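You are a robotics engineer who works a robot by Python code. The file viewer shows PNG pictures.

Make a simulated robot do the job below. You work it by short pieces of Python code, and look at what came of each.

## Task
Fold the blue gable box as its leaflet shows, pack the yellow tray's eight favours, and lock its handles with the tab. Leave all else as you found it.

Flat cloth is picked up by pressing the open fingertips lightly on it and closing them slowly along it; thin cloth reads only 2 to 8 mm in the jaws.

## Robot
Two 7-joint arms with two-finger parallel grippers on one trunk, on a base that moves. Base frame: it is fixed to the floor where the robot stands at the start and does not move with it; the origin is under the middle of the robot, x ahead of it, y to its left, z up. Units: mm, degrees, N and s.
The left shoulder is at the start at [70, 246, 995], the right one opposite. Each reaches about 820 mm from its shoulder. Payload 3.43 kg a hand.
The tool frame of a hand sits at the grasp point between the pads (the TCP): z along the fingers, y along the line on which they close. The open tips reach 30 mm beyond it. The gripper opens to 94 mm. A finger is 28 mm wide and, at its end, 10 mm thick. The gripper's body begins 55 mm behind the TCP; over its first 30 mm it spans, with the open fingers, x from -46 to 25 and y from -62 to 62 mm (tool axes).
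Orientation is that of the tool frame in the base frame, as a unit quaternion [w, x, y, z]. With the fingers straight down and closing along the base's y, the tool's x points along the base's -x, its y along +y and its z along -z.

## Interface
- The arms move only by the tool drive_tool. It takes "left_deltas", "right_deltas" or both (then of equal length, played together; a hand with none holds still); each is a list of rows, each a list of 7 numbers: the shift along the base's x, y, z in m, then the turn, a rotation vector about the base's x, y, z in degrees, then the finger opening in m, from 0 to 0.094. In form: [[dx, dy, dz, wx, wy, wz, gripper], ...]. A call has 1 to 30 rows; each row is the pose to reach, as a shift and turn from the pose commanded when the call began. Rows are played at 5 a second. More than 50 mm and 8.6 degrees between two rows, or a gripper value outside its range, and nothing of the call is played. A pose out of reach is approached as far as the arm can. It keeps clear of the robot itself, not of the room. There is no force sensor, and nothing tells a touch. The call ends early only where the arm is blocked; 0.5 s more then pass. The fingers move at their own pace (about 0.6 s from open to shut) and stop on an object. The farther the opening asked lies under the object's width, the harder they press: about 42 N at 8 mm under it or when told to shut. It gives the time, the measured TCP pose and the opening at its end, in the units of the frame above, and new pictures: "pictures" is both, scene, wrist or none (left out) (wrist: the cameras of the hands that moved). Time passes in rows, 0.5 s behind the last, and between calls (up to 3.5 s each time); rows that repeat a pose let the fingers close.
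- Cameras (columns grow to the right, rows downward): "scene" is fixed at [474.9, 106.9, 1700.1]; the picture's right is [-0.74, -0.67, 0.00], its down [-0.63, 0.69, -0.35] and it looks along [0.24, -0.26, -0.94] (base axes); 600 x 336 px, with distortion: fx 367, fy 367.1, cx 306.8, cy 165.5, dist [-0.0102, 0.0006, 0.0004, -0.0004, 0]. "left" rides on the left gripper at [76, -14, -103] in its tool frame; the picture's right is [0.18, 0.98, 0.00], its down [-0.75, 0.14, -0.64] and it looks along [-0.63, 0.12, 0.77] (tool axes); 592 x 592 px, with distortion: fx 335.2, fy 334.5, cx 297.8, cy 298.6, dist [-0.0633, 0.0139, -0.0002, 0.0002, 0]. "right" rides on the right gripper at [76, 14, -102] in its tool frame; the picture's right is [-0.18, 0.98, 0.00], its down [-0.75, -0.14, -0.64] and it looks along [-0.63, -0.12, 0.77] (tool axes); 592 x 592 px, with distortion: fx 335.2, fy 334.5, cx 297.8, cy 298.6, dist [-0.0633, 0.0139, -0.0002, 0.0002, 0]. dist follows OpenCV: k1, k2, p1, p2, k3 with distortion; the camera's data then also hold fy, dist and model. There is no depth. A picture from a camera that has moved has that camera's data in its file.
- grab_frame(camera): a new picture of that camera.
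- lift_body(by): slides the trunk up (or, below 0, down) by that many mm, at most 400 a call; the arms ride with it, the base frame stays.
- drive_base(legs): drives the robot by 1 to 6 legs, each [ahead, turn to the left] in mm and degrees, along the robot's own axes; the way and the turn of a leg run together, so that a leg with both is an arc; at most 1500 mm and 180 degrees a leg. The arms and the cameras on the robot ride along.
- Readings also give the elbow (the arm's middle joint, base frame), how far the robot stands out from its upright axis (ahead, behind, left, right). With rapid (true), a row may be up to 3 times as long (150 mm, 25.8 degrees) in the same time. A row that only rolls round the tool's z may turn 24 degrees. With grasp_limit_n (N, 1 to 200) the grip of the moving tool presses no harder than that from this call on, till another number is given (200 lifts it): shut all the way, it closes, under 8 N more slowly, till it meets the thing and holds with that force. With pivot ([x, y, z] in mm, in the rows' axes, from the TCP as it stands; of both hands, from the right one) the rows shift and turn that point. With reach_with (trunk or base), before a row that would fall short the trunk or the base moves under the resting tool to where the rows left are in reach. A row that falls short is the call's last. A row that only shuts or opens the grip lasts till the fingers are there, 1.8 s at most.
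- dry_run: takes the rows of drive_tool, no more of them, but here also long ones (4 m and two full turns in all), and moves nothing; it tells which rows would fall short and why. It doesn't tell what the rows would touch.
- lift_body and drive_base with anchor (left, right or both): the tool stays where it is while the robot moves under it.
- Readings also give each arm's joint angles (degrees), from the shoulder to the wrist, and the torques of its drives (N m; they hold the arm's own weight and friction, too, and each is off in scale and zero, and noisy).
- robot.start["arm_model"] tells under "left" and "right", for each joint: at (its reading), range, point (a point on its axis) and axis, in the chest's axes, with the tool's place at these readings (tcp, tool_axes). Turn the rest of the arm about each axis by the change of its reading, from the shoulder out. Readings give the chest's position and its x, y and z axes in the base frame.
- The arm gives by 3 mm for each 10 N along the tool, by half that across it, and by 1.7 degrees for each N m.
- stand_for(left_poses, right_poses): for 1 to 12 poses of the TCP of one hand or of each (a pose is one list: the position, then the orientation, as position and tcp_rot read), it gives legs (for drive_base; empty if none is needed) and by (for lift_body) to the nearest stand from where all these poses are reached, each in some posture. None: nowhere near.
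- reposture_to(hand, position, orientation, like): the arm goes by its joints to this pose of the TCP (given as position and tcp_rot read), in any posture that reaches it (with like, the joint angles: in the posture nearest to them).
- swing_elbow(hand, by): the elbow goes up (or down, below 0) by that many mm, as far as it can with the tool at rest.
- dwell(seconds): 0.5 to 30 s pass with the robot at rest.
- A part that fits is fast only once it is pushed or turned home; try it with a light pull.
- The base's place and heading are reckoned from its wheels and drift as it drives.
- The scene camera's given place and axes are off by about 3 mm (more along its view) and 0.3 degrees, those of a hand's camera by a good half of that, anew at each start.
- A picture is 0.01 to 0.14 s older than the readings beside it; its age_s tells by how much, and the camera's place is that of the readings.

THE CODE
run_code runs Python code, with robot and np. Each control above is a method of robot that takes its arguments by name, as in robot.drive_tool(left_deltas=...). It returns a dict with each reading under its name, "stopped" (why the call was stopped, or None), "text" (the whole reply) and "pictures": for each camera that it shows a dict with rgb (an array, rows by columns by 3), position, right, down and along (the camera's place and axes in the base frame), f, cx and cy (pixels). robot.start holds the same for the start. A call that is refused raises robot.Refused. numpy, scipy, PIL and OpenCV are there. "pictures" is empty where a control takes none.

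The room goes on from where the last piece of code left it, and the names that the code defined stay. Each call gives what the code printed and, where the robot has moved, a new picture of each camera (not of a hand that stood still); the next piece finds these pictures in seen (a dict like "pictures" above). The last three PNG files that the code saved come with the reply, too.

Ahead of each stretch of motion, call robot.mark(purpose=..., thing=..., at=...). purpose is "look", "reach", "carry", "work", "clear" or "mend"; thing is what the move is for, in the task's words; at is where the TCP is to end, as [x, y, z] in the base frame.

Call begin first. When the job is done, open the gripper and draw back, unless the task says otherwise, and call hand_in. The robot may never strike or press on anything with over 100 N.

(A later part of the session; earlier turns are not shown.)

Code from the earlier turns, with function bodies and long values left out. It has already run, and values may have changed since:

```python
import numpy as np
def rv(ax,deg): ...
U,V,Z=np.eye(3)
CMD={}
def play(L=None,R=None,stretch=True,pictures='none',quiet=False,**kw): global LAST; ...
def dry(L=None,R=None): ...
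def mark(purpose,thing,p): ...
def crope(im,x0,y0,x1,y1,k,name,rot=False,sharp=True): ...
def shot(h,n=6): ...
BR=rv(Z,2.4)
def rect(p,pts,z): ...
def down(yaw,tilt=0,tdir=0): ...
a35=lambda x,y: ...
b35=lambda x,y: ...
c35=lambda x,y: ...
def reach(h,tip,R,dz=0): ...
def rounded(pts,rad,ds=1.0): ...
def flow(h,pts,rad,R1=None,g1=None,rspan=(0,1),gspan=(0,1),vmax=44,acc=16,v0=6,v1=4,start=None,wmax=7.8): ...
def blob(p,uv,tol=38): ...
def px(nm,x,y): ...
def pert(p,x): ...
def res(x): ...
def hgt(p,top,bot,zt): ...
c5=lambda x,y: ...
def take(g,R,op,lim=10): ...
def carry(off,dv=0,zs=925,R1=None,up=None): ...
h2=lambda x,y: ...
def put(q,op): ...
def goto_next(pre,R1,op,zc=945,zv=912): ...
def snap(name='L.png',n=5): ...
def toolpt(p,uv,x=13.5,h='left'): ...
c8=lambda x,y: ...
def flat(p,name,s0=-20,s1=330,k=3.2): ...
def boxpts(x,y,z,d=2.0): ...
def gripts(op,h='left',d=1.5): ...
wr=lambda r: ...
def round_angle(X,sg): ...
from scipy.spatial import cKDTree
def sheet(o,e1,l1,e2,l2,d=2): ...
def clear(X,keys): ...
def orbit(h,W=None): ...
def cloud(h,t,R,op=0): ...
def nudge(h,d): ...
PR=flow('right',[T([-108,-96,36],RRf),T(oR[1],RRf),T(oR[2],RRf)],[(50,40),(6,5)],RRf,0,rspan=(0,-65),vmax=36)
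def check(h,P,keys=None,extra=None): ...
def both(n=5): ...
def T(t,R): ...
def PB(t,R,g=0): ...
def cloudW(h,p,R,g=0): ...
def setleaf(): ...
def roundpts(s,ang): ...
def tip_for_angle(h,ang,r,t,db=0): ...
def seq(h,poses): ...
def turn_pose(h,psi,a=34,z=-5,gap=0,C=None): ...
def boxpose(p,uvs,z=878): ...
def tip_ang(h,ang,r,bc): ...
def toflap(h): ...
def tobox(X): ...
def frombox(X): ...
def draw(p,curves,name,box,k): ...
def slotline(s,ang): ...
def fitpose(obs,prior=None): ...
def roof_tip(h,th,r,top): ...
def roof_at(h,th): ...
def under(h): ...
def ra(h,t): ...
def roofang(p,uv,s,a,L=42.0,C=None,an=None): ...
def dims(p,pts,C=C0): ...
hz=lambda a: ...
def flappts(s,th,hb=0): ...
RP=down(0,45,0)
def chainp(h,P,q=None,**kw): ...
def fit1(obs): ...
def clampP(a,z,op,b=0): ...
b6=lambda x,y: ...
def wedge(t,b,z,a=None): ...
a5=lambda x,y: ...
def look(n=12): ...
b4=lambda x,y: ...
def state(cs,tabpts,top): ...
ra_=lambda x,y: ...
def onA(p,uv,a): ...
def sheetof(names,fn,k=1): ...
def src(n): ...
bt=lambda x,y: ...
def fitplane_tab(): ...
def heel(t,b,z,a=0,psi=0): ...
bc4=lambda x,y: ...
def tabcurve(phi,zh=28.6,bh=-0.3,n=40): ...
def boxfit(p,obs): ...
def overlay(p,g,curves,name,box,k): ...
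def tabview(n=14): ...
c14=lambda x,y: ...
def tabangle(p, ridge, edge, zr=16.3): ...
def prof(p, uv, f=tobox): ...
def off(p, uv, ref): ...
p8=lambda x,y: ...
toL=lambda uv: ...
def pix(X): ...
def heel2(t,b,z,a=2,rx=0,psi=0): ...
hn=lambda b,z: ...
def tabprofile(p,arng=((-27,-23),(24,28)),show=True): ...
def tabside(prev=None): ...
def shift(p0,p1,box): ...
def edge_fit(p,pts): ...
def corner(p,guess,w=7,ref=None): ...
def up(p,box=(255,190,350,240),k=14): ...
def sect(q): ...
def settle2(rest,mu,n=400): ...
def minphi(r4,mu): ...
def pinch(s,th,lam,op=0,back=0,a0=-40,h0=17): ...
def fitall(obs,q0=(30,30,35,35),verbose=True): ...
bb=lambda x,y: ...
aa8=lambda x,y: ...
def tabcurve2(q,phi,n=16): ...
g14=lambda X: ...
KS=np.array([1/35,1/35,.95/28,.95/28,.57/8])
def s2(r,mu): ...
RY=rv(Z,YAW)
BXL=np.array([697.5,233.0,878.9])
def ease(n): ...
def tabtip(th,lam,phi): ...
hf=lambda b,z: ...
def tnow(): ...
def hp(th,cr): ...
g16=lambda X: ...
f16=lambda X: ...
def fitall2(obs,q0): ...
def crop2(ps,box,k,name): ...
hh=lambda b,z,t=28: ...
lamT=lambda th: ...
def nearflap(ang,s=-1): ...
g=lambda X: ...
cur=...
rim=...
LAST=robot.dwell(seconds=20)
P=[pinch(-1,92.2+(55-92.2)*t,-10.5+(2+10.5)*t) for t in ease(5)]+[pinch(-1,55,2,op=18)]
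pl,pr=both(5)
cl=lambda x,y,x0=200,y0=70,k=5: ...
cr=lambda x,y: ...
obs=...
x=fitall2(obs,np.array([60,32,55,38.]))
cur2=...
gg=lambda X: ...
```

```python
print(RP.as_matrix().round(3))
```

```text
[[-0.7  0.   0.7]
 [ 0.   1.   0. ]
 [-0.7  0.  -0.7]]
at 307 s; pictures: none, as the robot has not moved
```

```python
print(KS)
for r in ([59,59,52.6,52.6,107],[59,59,52.6,58.5,107],[59,59,52.6,64,107],[57,59,52.6,58.5,107],[61,61,58,58,107],[59,61,52.6,62,107],[59,59,52.6,58.5,125],[59,59,52.6,64,125],[59,59,52.6,58.5,98],[57,60,52.6,60,115]):
    print(r,[s2(r,mu) for mu in (0.0,0.4)])
```

```text
[0.  0.  0.  0.  0.1]
[59, 59, 52.6, 52.6, 107] [([57, 59, 54, 54, 107], 5.1, 2.3), ([58, 59, 54, 54, 107], 5.1, 2.4)]
[59, 59, 52.6, 58.5, 107] [([59, 60, 53, 59, 107], 4.4, 3.1), ([59, 60, 53, 59, 107], 4.3, 3.1)]
[59, 59, 52.6, 64, 107] [([60, 61, 53, 64, 107], 4.4, 3.0), ([60, 61, 53, 64, 107], 4.1, 3.3)]
[57, 59, 52.6, 58.5, 107] [([58, 60, 53, 59, 107], 4.9, 2.7), ([58, 60, 53, 59, 107], 4.9, 2.7)]
[61, 61, 58, 58, 107] [([61, 61, 59, 59, 107], 3.4, 4.0), ([61, 61, 59, 59, 107], 3.4, 4.0)]
[59, 61, 52.6, 62, 107] [([60, 62, 53, 62, 107], 4.1, 3.7), ([60, 61, 53, 62, 107], 4.0, 3.7)]
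[59, 59, 52.6, 58.5, 125] [([58, 61, 53, 59, 125], 5.2, 2.0), ([58, 62, 54, 59, 125], 5.0, 2.1)]
[59, 59, 52.6, 64, 125] [([60, 62, 53, 64, 125], 4.4, 2.6), ([60, 63, 53, 64, 125], 4.2, 2.7)]
[59, 59, 52.6, 58.5, 98] [([59, 59, 53, 59, 98], 4.1, 3.4), ([59, 60, 53, 59, 98], 4.2, 3.4)]
[57, 60, 52.6, 60, 115] [([58, 61, 53, 60, 115], 5.1, 2.5), ([58, 61, 53, 60, 115], 5.1, 2.5)]
at 307 s; pictures: none, as the robot has not moved
```

```python
print(KS*1000)
for r in ([59,59,58.5,58.5,107],[59,59,58.5,53,107],[59,59,56,58.5,107],[59,59,58.5,62,107],[56,59,56,58.5,107],[63,63,61,61,107],[60,64,58,62,107],[58,65,55,63,107],[66,66,63,63,107]):
    print(r,[s2(r,mu) for mu in (0.0,0.4)])
```

```text
[28.6 28.6 33.9 33.9 71.2]
[59, 59, 58.5, 58.5, 107] [([60, 60, 59, 58, 107], 4.6, 2.9), ([60, 61, 58, 58, 107], 4.4, 3.0)]
[59, 59, 58.5, 53, 107] [([59, 60, 59, 53, 107], 4.3, 3.1), ([59, 60, 59, 53, 107], 4.3, 3.1)]
[59, 59, 56, 58.5, 107] [([60, 60, 56, 58, 107], 4.1, 3.3), ([60, 61, 56, 58, 107], 3.9, 3.5)]
[59, 59, 58.5, 62, 107] [([60, 61, 59, 62, 107], 5.3, 2.3), ([60, 61, 58, 62, 107], 5.0, 2.5)]
[56, 59, 56, 58.5, 107] [([57, 60, 56, 59, 107], 6.3, 1.6), ([57, 60, 56, 59, 107], 6.3, 1.6)]
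[63, 63, 61, 61, 107] [([63, 63, 62, 62, 107], 2.5, 5.0), ([63, 63, 62, 62, 107], 2.4, 5.0)]
[60, 64, 58, 62, 107] [([60, 64, 58, 62, 107], 3.7, 4.7), ([61, 64, 58, 62, 107], 3.6, 4.7)]
[58, 65, 55, 63, 107] [([58, 65, 55, 63, 107], 4.6, 4.5), ([59, 65, 55, 63, 107], 4.5, 4.4)]
[66, 66, 63, 63, 107] [([65, 65, 64, 64, 107], 1.7, 5.8), ([65, 65, 64, 64, 107], 1.7, 5.8)]
at 307 s; pictures: none, as the robot has not moved
```

```python
obsA=obs;plA,prA=pl,pr
P=[pinch(-1,56.5,-1.5,op=9),pinch(-1,58,-5,op=0),pinch(-1,58,-5,op=0)]+[pinch(-1,58+(92.3-58)*t,-5+(-8+5)*t) for t in ease(6)]
dry(L=P)
mark('work','blue gable box: crease the tab roof',P[-1][0])
play(L=P)
pr=shot('right',4)
overlay(pr,g,cur+[(rim,(255,255,255))],'o1.png',(160,170,345,300),7)
```

```text
left 9 every row is in reach
t 309.3 chest z 1256.5
left at [647.7 246.1 925.5] err [ 0.7 -1.6  1. ] rot err [ 0.3 -0.  -0.3] w 0.0 q [57.2, 26.4, 86.8, 110.8, -15.2, 88.5, -112.9]
at 309 s; pictures: scene, left, o1.png
```

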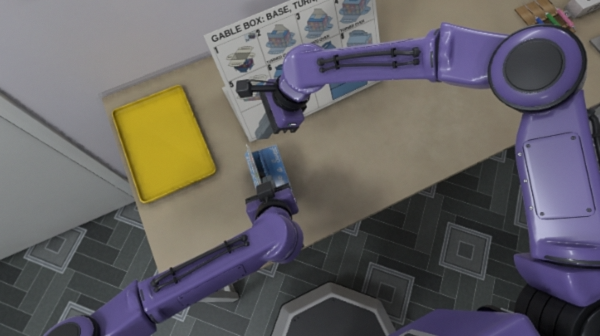

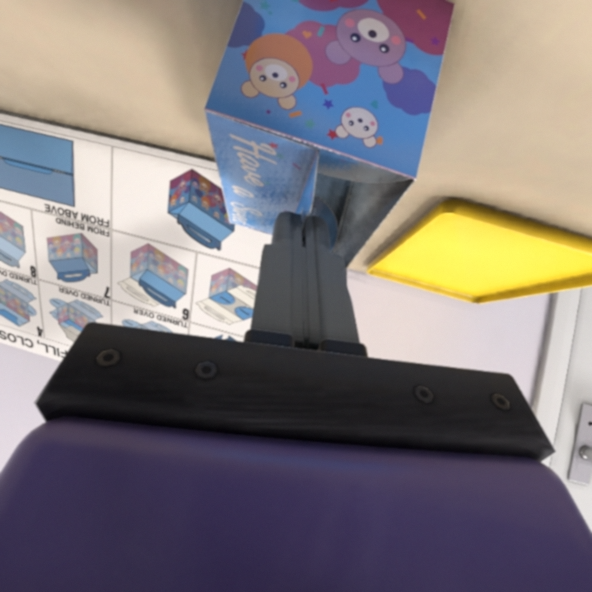

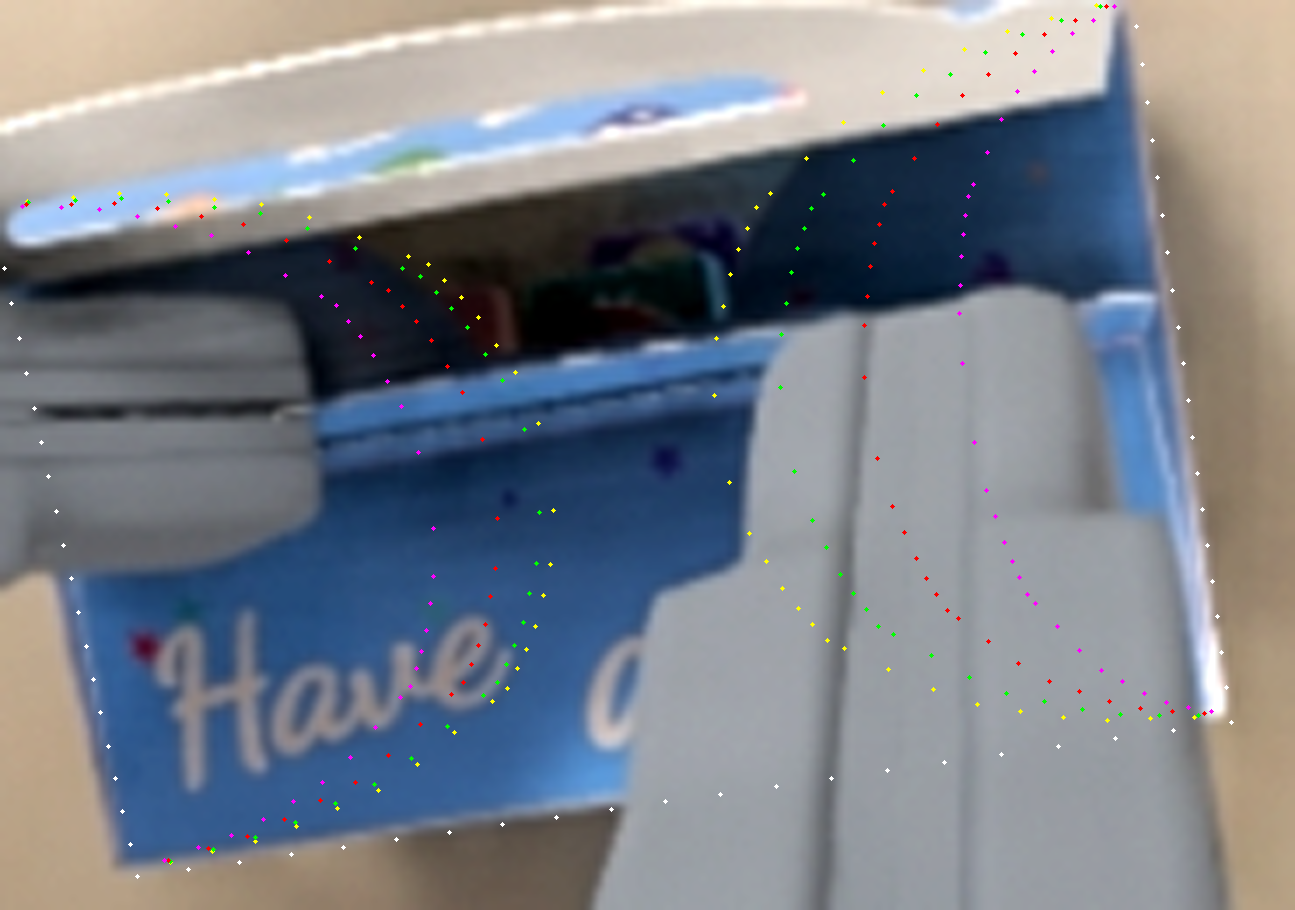

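```python
P=[pinch(-1,92.3+2.5*t,-8) for t in ease(2)]
play(L=P)
pr=shot('right',4)
overlay(pr,g,cur+[(rim,(255,255,255))],'o1.png',(160,170,345,300),7)
```

```text
t 310.1 chest z 1256.5
left at [648.1 246.4 924.2] err [ 1.1 -1.3  1.5] rot err [ 0.2 -0.1 -0.3] w 0.0 q [57.1, 26.5, 86.7, 110.7, -15.3, 88.3, -112.7]
at 311 s; pictures: scene, o1.png
```

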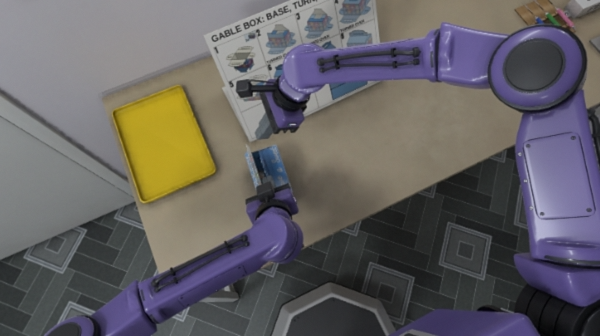

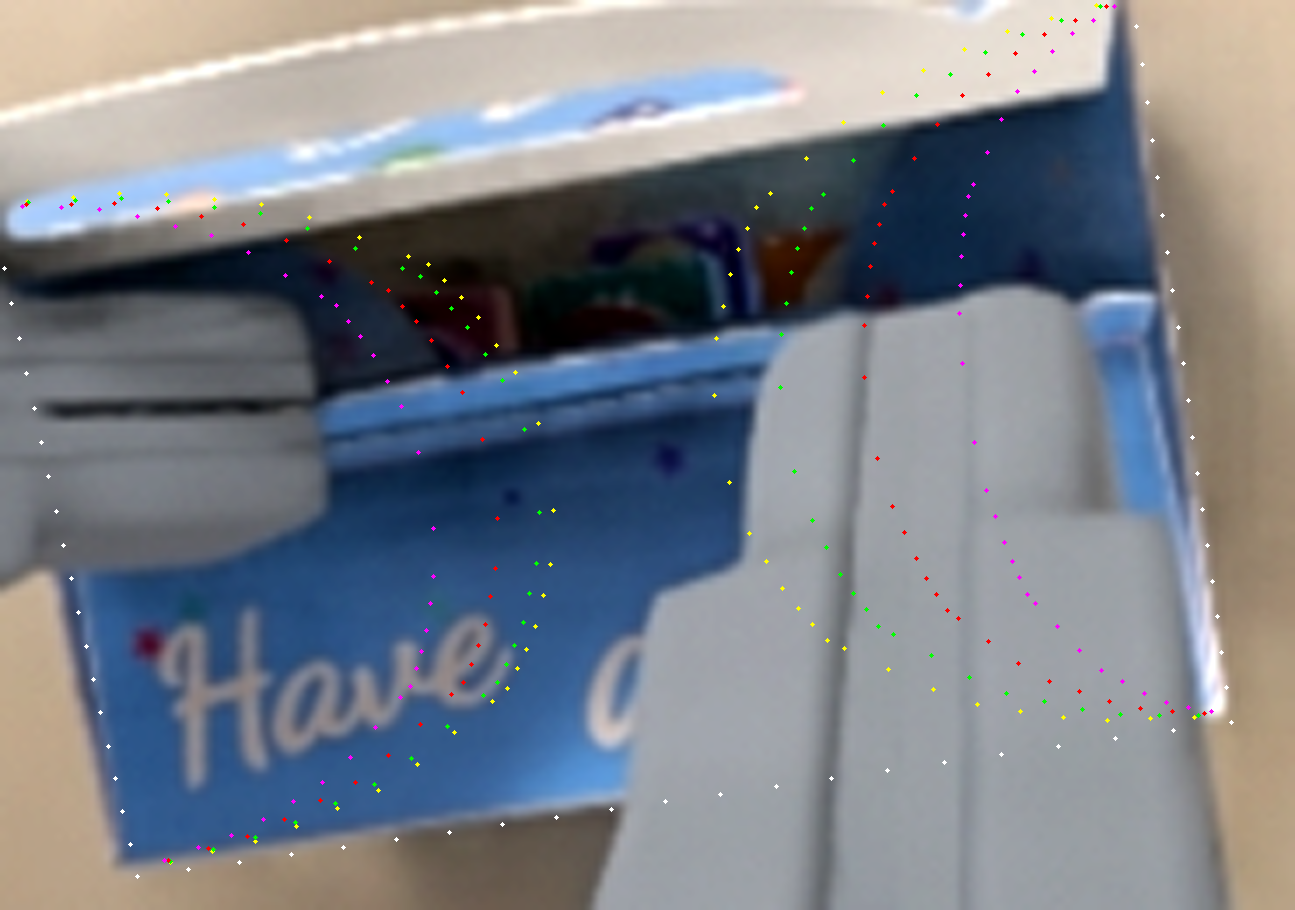

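```python
LAST=robot.dwell(seconds=30)
P=[pinch(-1,94.8+(62-94.8)*t,-8+(-3+8)*t) for t in ease(5)]+[pinch(-1,62,-3,op=15)]
mark('work','blue gable box: let the tab roof come up',P[-1][0])
play(L=P)
pl,pr=both(5)
crope(pl['rgb'],210,55,450,275,5,'cL.png')
crope(pr['rgb'],130,150,350,300,6,'cR.png')
```

```text
t 342.2 chest z 1256.5
left at [646.9 237.3 947.4] err [ 0.8 -1.5  1.1] rot err [-0.   0.1 -0.4] w 15.0 q [62.3, 23.0, 84.9, 111.0, -14.1, 96.4, -117.3]
at 343 s; pictures: scene, left, R.png, cL.png, cR.png
```

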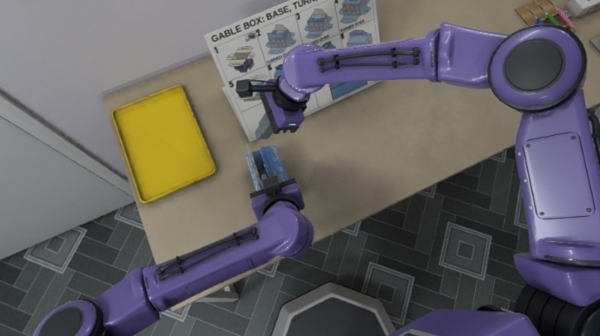

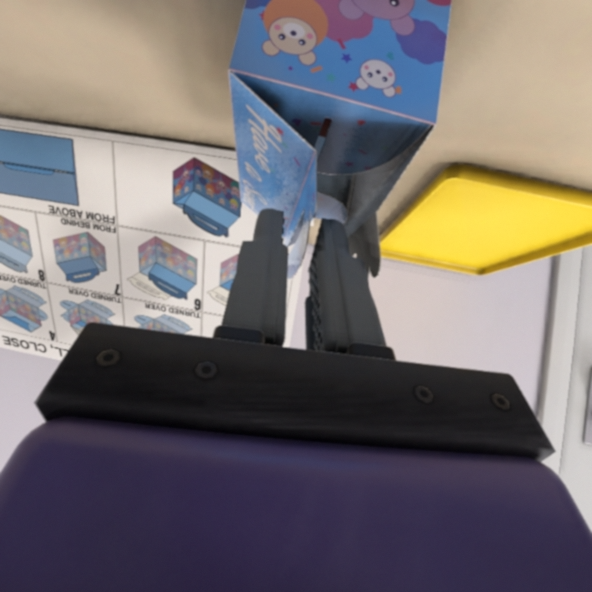

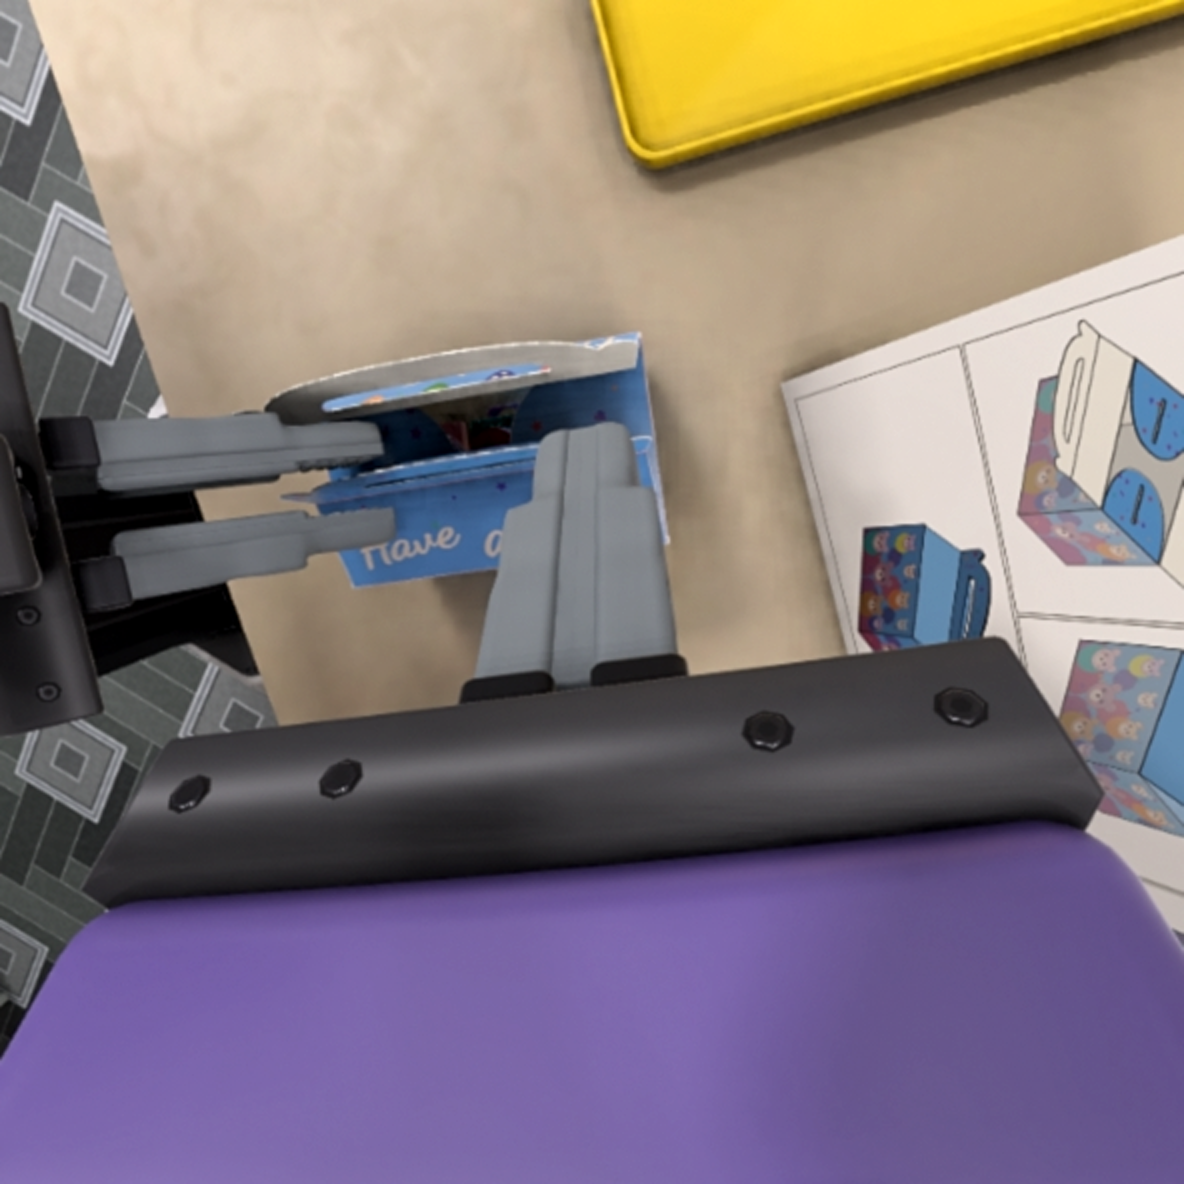

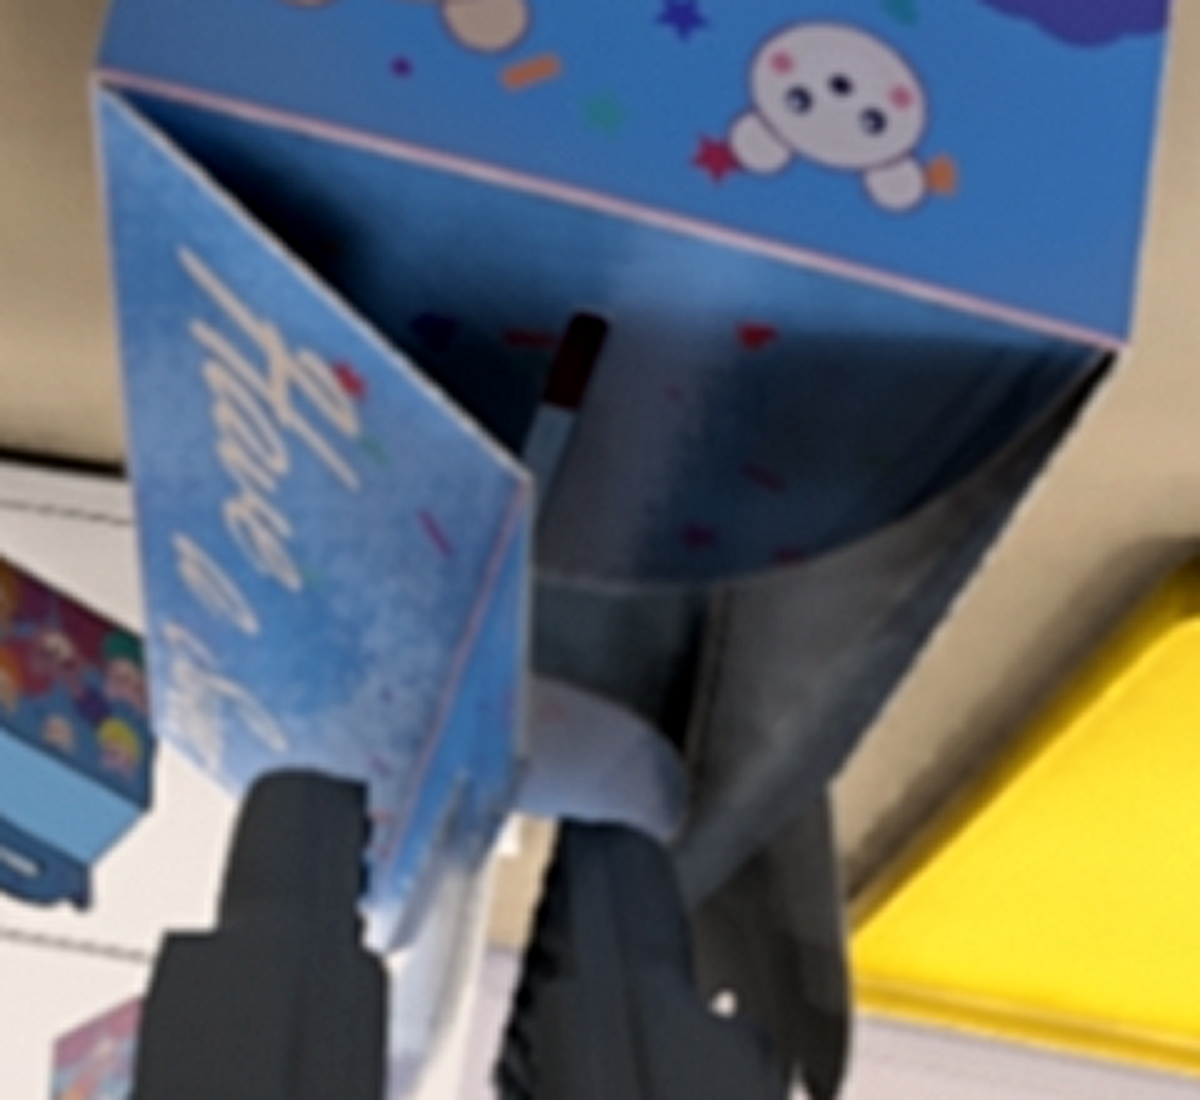

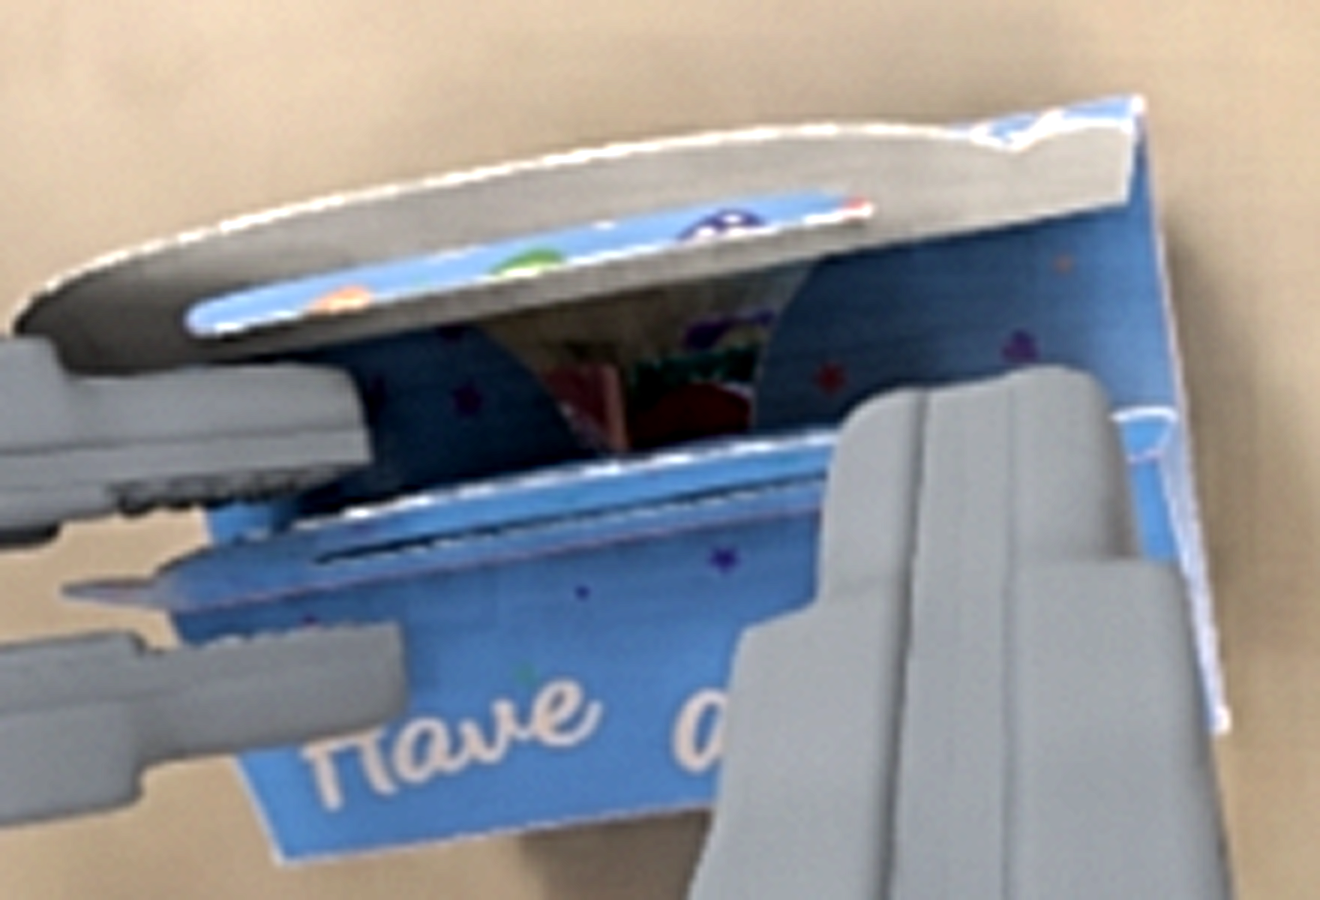

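```python
cl2=lambda x,y:cl(x,y,210,55,5)
obs=[(pl,('h',-1,-60.7,0),cl2(526,478)),(pl,('box',-63.6,-38.75,0),cl2(95,72)),(pl,('box',-63.6,38.75,0),cl2(1129,349)),(pl,('box',63.6,-38.75,0),cl2(158,742)),
(pl,('h',1,-60.7,0),cl2(832,782)),(pl,('h',1,-51.6,18.9),cl2(793,1075)),
(pr,('box',-63.6,-38.75,0),cr(277,864)),(pr,('box',63.6,-38.75,0),cr(1227,730)),(pr,('box',63.6,38.75,0),cr(1142,95)),(pr,('h',-1,60.7,0),cr(1162,455)),(pr,('h',1,60.7,0),cr(1127,203)),(pr,('h',1,51.6,18.9),cr(1018,148)),(pr,('h',-1,-51.6,18.9),cr(150,583))]
x=fitall2(obs,np.array([60,32,55,38.]))
print(shift(prA,pr,(200,215,262,250)),shift(prA,pr,(300,160,330,175)),shift(prA,pr,(172,280,230,298)))
```

```text
box [696.1 232.9 880.7  -5.6] roll,pitch [ 0.5 -0.6] roofs [59.2 22.9] creases [50.9 34.3] sd [0.3 0.3 1.8 1.  0.3 0.2] cams [1.1, 0.1, 0.4, 0.0, 0.2, -0.0, -1.1, -0.1, -0.6, -0.1, -0.1, 0.2] max 2.2
[-0.9 -0.5] [-0.1 -0.5] [0.5 0.6]
at 343 s; pictures: none, as the robot has not moved
```

```python
def pushT(th,op=15,back=0,lam=-3,h0=17.5):
    ln=np.radians(51.5+.25*(59-th)-th);t=np.radians(th);R=RY*rv(U,lam)*RP
    c=np.array([-40,-(38.75-42*np.sin(t))-h0*np.sin(ln)+1.0,42*np.cos(t)+h0*np.cos(ln)])
    return (BXL+RY.apply(c)-R.apply([13.5,op/2,30+back]),R,op)
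PL=[pushT(60)]+[pushT(60+(30-60)*t) for t in ease(6)]
pR=hh(-23.5,49)
PR=flow('right',[hh(-17,74)[0],hh(-20,56)[0],pR[0]],12,vmax=16,acc=6)
print(len(PL),len(PR))
PR=[CMD['right']]*0+PR
from scipy.spatial import cKDTree
for p in PL: print(tobox(p[0]+p[1].apply([13.5,7.5,30])).round(1))
for p in PR: print(tobox(p[0]+p[1].apply([-13.5,0,30])).round(1),tobox(p[0]+p[1].apply([13.5,0,30])).round(1))
FL,BL=cloudW('left',PL[-1][0],PL[-1][1],15);FR,BR=cloudW('right',pR[0],pR[1],0)
print('hands apart',cKDTree(np.vstack([FL,BL])).query(np.vstack([FR,BR]))[0].min())
for th,lam in ((31,7),(60,3),(92.5,0)):
    p=pinch(1,th,lam);FL,BL=cloudW('left',p[0],p[1],0)
    print(th,'apart',cKDTree(np.vstack([FL,BL])).query(np.vstack([FR,BR]))[0].min().round(1),'right to hole flap',cKDTree(flappts(1,th,th+lam)).query(FR)[0].min().round(1),'left to tab flap',cKDTree(flappts(-1,31,59)).query(FL)[0].min().round(1))
dry(L=PL+[pinch(1,31,7,20,22),pinch(1,31,7),pinch(1,60,3),pinch(1,94,0)],R=PR)
```

```text
Traceback (most recent call last):
  File "code246", line 7, in <module>
    PR=flow('right',[hh(-17,74)[0],hh(-20,56)[0],pR[0]],12,vmax=16,acc=6)
  File "code83", line 18, in flow
    p0,R0_,g0=start or CMD[h];C=rounded([p0]+list(pts),rad);R1=R0_ if R1 is None else R1;g1=g0 if g1 is None else g1
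                                ~~~~~~~^^^^^^^^^^^^^^^^^^^^
  File "code83", line 9, in rounded
    a,b,c=pts[i-1],pts[i],pts[i+1];r0,r1=rad[i-1]
                                         ~~~^^^^^
TypeError: 'int' object is not subscriptable
at 343 s; pictures: none, as the robot has not moved
```

```python
PR=flow('right',[hh(-18,70)[0],pR[0]],[(10,10)],vmax=14,acc=6)
print(len(PL),len(PR))
from scipy.spatial import cKDTree
for p in PL: print(tobox(p[0]+p[1].apply([13.5,7.5,30])).round(1))
for p in PR: print(tobox(p[0]+p[1].apply([-13.5,0,30])).round(1),tobox(p[0]+p[1].apply([13.5,0,30])).round(1))
FL,BL=cloudW('left',PL[-1][0],PL[-1][1],15);FR,BR=cloudW('right',pR[0],pR[1],0)
print('hands apart',cKDTree(np.vstack([FL,BL])).query(np.vstack([FR,BR]))[0].min())
for th,lam in ((31,7),(60,3),(92.5,0)):
    p=pinch(1,th,lam);FL,BL=cloudW('left',p[0],p[1],0)
    print(th,'apart',cKDTree(np.vstack([FL,BL])).query(np.vstack([FR,BR]))[0].min().round(1),'right to hole flap',cKDTree(flappts(1,th,th+lam)).query(FR)[0].min().round(1),'left to tab flap',cKDTree(flappts(-1,31,59)).query(FL)[0].min().round(1))
dry(L=PL+[pinch(1,31,7,20,22),pinch(1,31,7),pinch(1,60,3),pinch(1,94,0)],R=PR)
```

```text
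7 5
[-39.5   2.   38.4]
[-39.5  -0.7  40.8]
[-39.5  -5.   44. ]
[-39.5 -10.3  47. ]
[-39.5 -15.9  49.5]
[-39.5 -20.9  51. ]
[-39.5 -24.4  51.8]
[ 49.  -19.4  89.6] [ 49.    4.4 102.2]
[ 49.  -18.6  76.6] [49.   5.3 89.3]
[ 49.  -19.7  63.8] [49.   4.1 76.5]
[ 49.  -22.   54.6] [49.   1.8 67.2]
[ 49.  -23.5  49. ] [49.   0.3 61.7]
hands apart 50.26691158244498
31 apart 62.3 right to hole flap 19.6 left to tab flap 33.6
60 apart 55.2 right to hole flap 11.1 left to tab flap 12.2
92.5 apart 58.2 right to hole flap 26.9 left to tab flap 0.6
left 11 every row is in reach
right 5 every row is in reach
at 343 s; pictures: scene
```

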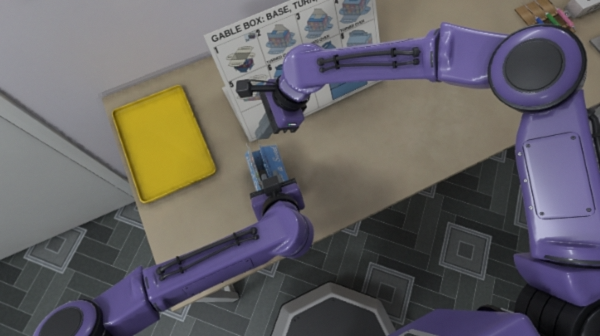

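```python
PR=[hh(b_,z_) for b_,z_ in ((-20,97),(-19.7,94),(-19.2,89.5),(-18.6,84),(-18.2,78),(-18.2,71.5),(-19.3,64),(-21.2,56.5),(-22.8,51),(-23.5,49))]
mark('work','blue gable box: hold the tab roof aside',pR[0])
play(L=PL,R=PR,stretch=False)
pl,pr=both(5)
crope(pl['rgb'],190,20,450,300,4,'cL.png')
```

```text
t 345.4 chest z 1256.3
left at [642.9 205.6 961.3] err [-0.2 -1.5 -0.4] rot err [-0.  -0.  -0.5] w 15.0 q [64.1, 17.0, 85.4, 108.2, -13.6, 100.4, -118.5]
right at [742.6 202.2 961.2] err [-0.6  0.1  0.6] rot err [ 0.3 -0.1  0.1] w 0.1 q [106.9, 19.6, 41.8, 80.9, -19.9, -40.8, 127.4]
at 345 s; pictures: scene, right, left, L.png, R.png, cL.png
```

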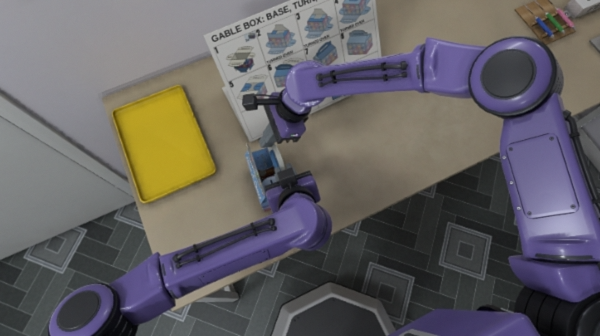

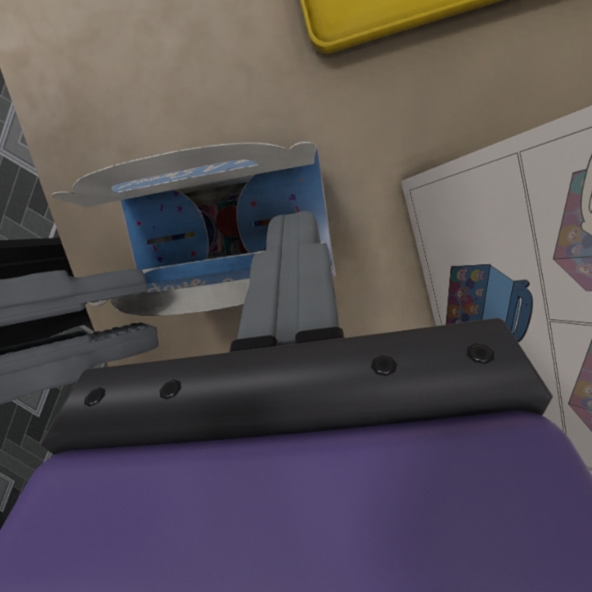

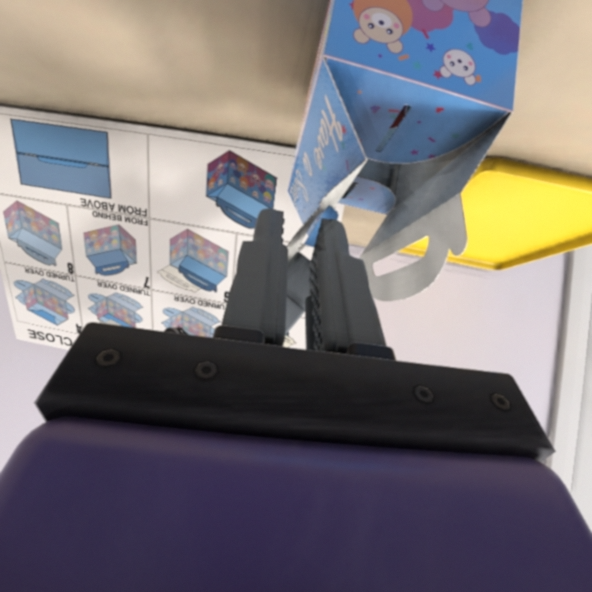

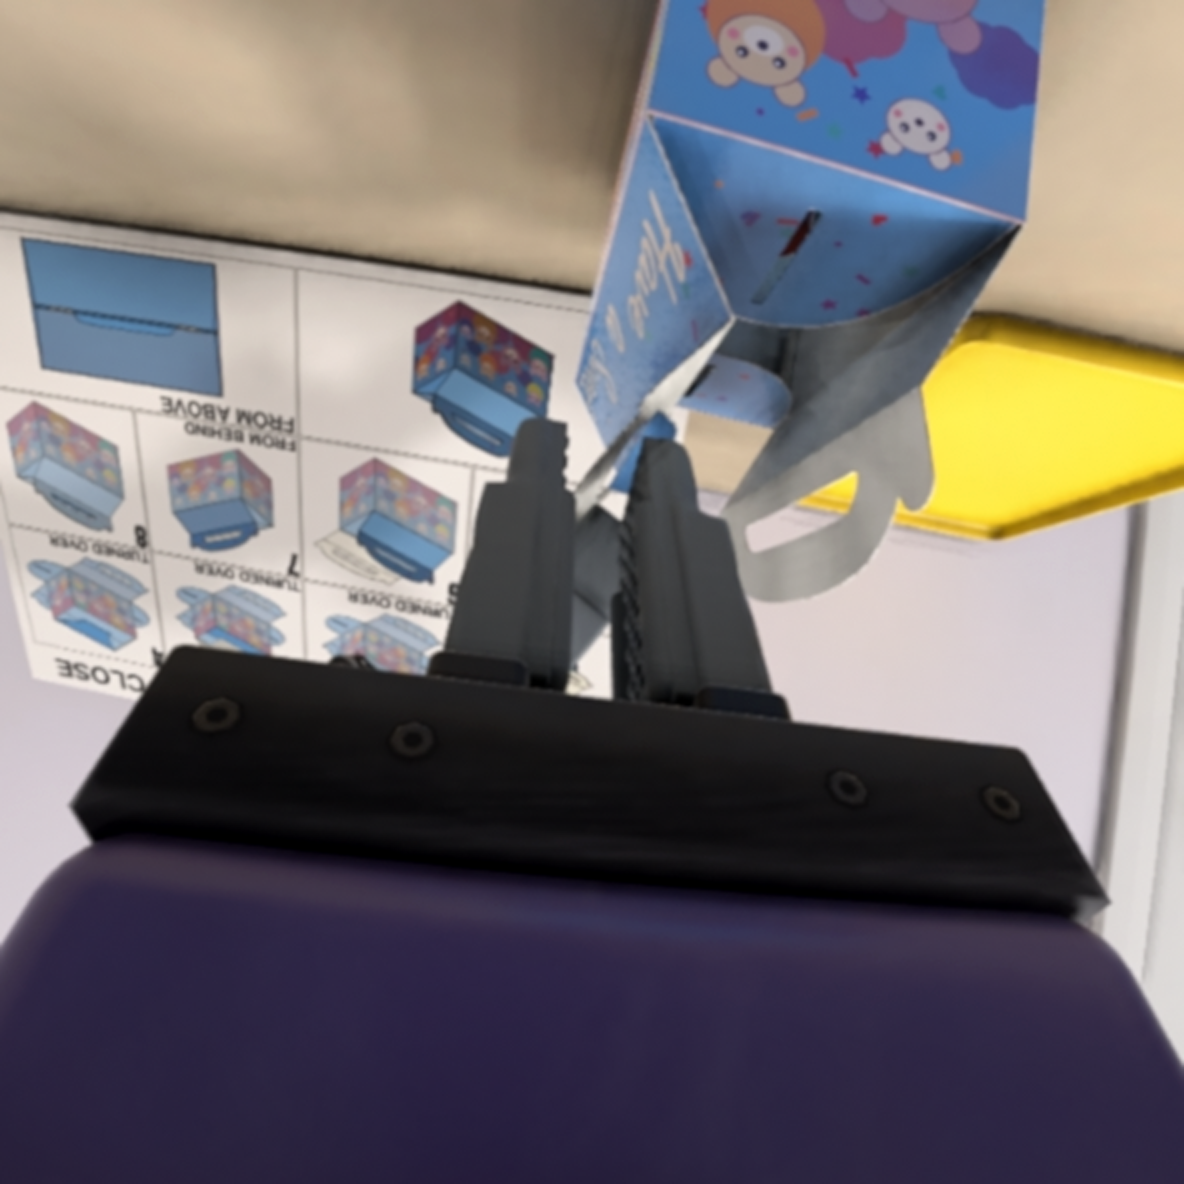

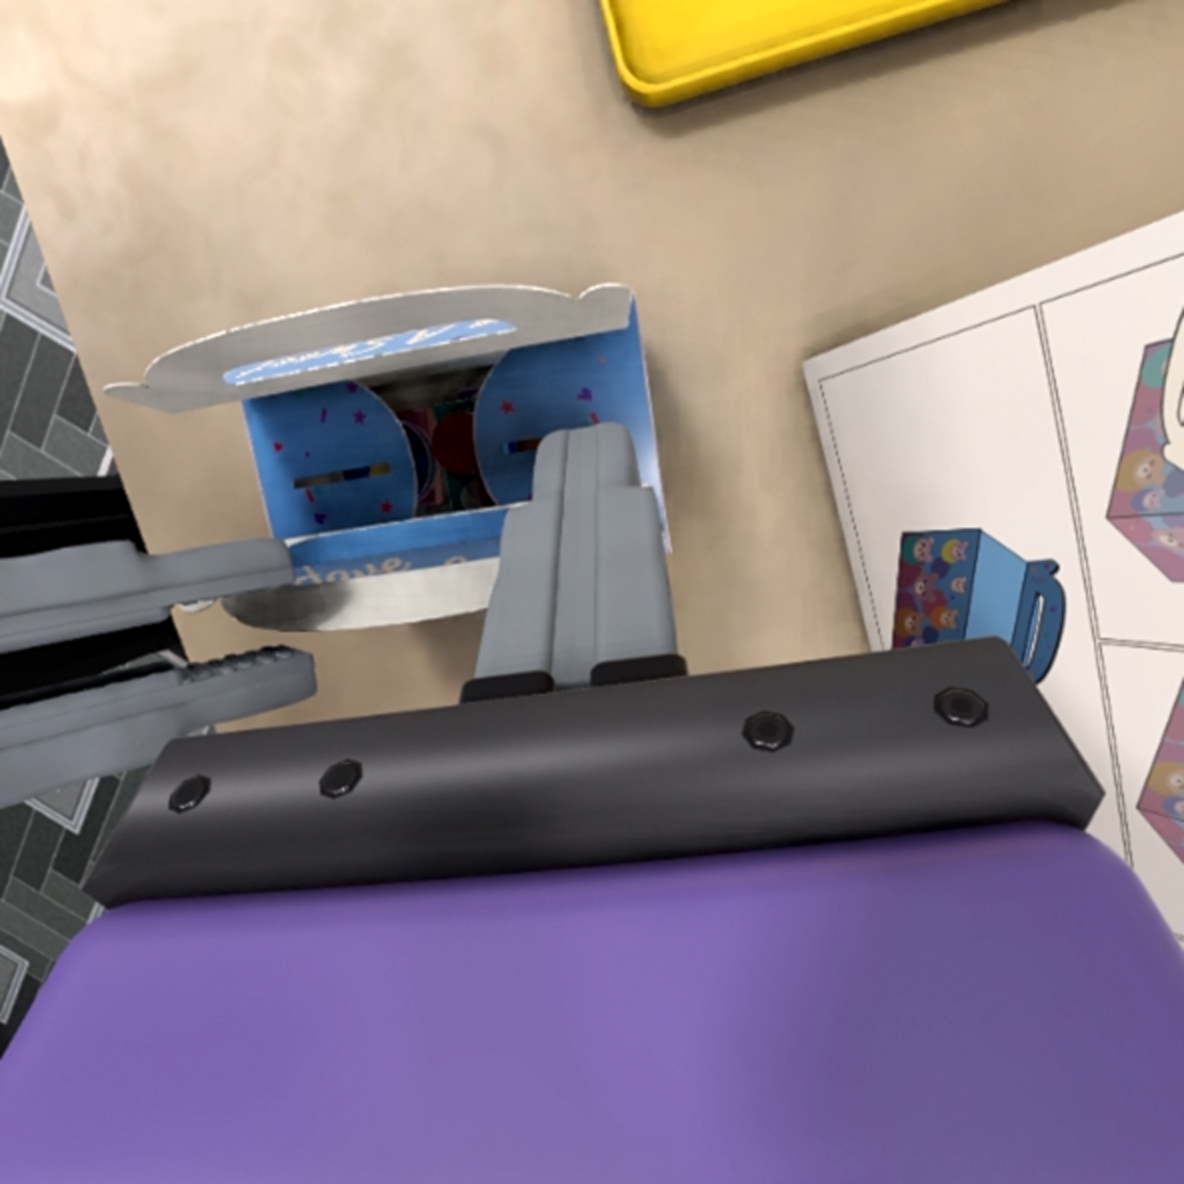

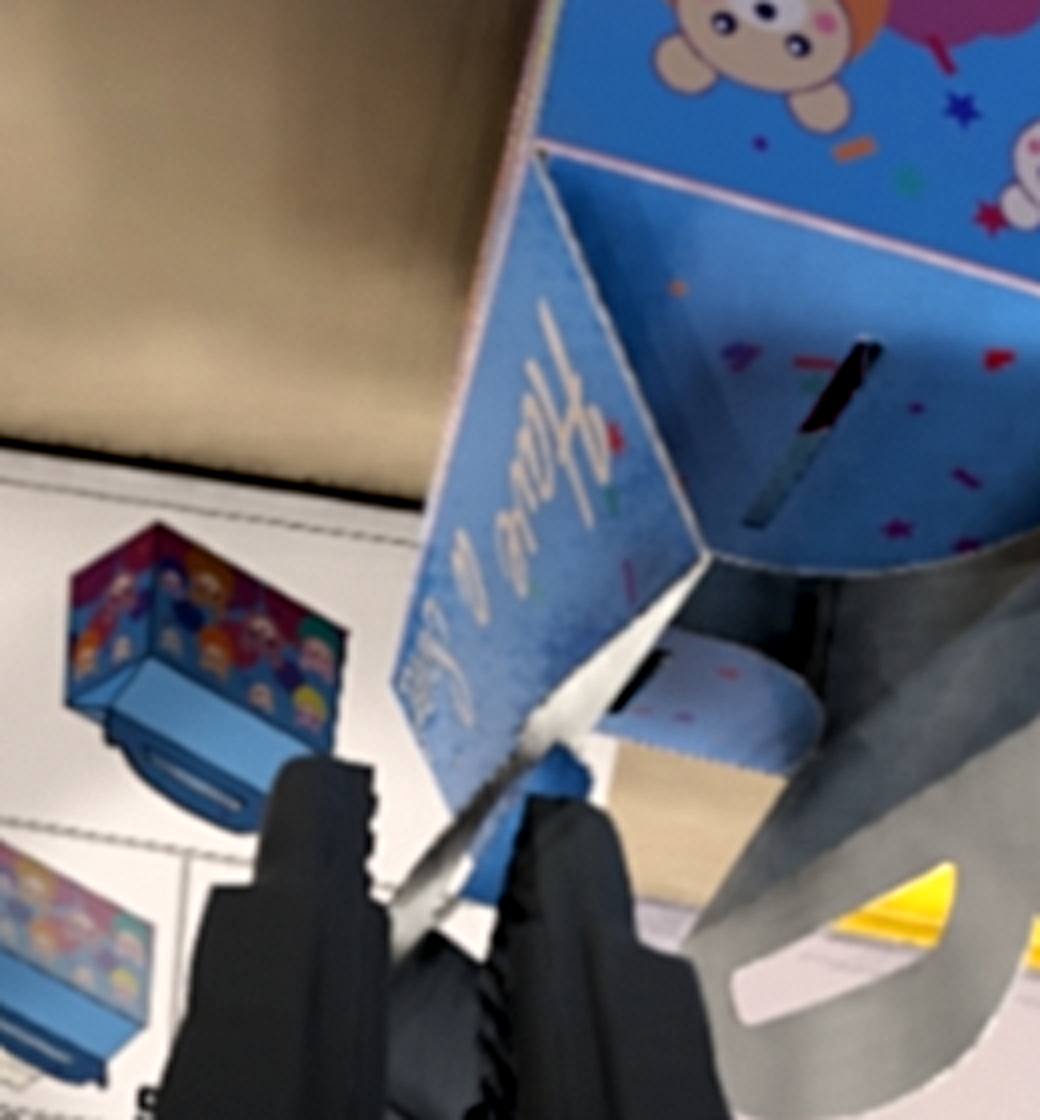

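```python
obs=[(pl,('h',-1,-60.7,0),h2(734,317)),(pl,('box',-63.6,-38.75,0),h2(648,111)),(pl,('box',-63.6,38.75,0),h2(1025,222)),(pl,('box',63.6,-38.75,0),h2(576,382)),
(pl,('h',1,-60.7,0),h2(920,387)),(pl,('h',1,-51.6,18.9),h2(897,497)),(pl,('h',-1,-51.6,18.9),h2(640,416)),
(pr,('box',63.6,-38.75,0),h2(671,552)),(pr,('h',1,60.7,0),h2(628,326)),(pr,('h',1,51.6,18.9),h2(579,297)),(pr,('h',1,-51.6,18.9),h2(145,384)),(pr,('h',1,-60.7,0),h2(163,413))]
x=fitall2(obs,np.array([30,25,58,35.]))
```

```text
box [695.4 233.3 880.6  -5.8] roll,pitch [ 0.2 -0.1] roofs [31.6 24. ] creases [66.  35.5] sd [0.3 0.3 1.1 0.9 0.3 0.2] cams [1.8, 0.2, 1.0, 0.0, -0.0, 0.1, -1.8, -0.2, -1.2, -0.1, 0.0, 0.0] max 6.3
at 345 s; pictures: none, as the robot has not moved
```

```python
def pinchH(th,lam,op=0,back=0,db=1.3):
    p,R,o=pinch(1,th,lam,op,back);return (p+RY.apply([0,db,0.5]),R,o)
pE=pinchH(24.5,9,18)
c0=pushT(30,back=22)[0]+RY.apply([0,5,0]);c1=pinchH(24.5,9,18,22)[0]
PL=flow('left',[c0,c1,pE[0]],[(9,14),(14,9)],R1=pE[1],g1=18,rspan=(.2,.8),vmax=24,acc=10)
for p in PL:
    F,_=cloudW('left',p[0],p[1],p[2]);print(tobox(p[0]+p[1].apply([13.5,0,30])).round(1),cKDTree(flappts(1,24,35.5)).query(F)[0].min().round(1),cKDTree(flappts(-1,32,62)).query(F)[0].min().round(1))
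dry(L=PL)
mark('reach','blue gable box: handle with the hole',pE[0])
play(L=PL)
pl,pr=both(5)
```

```text
[-46.4 -29.3  59.1] 36.9 6.2
[-52.8 -24.8  65.6] 33.6 10.8
[-55.  -12.2  68.5] 22.2 14.9
[-55.    6.4  69.7] 8.8 24.5
[-54.7  20.2  70.2] 9.5 35.7
[-51.5  27.   67.4] 10.6 40.2
[-44.4  26.8  60.5] 8.1 36.5
[-39.5  26.   55.6] 8.0 33.3
left 8 every row is in reach
t 347.5 chest z 1255.1
left at [649.5 267.2 966.5] err [ 0.6 -0.7  1.7] rot err [-0.1 -0.1 -0.6] w 18.2 q [60.3, 32.2, 89.7, 118.0, -10.8, 89.7, -115.2]
at 347 s; pictures: scene, left, L.png, R.png
```

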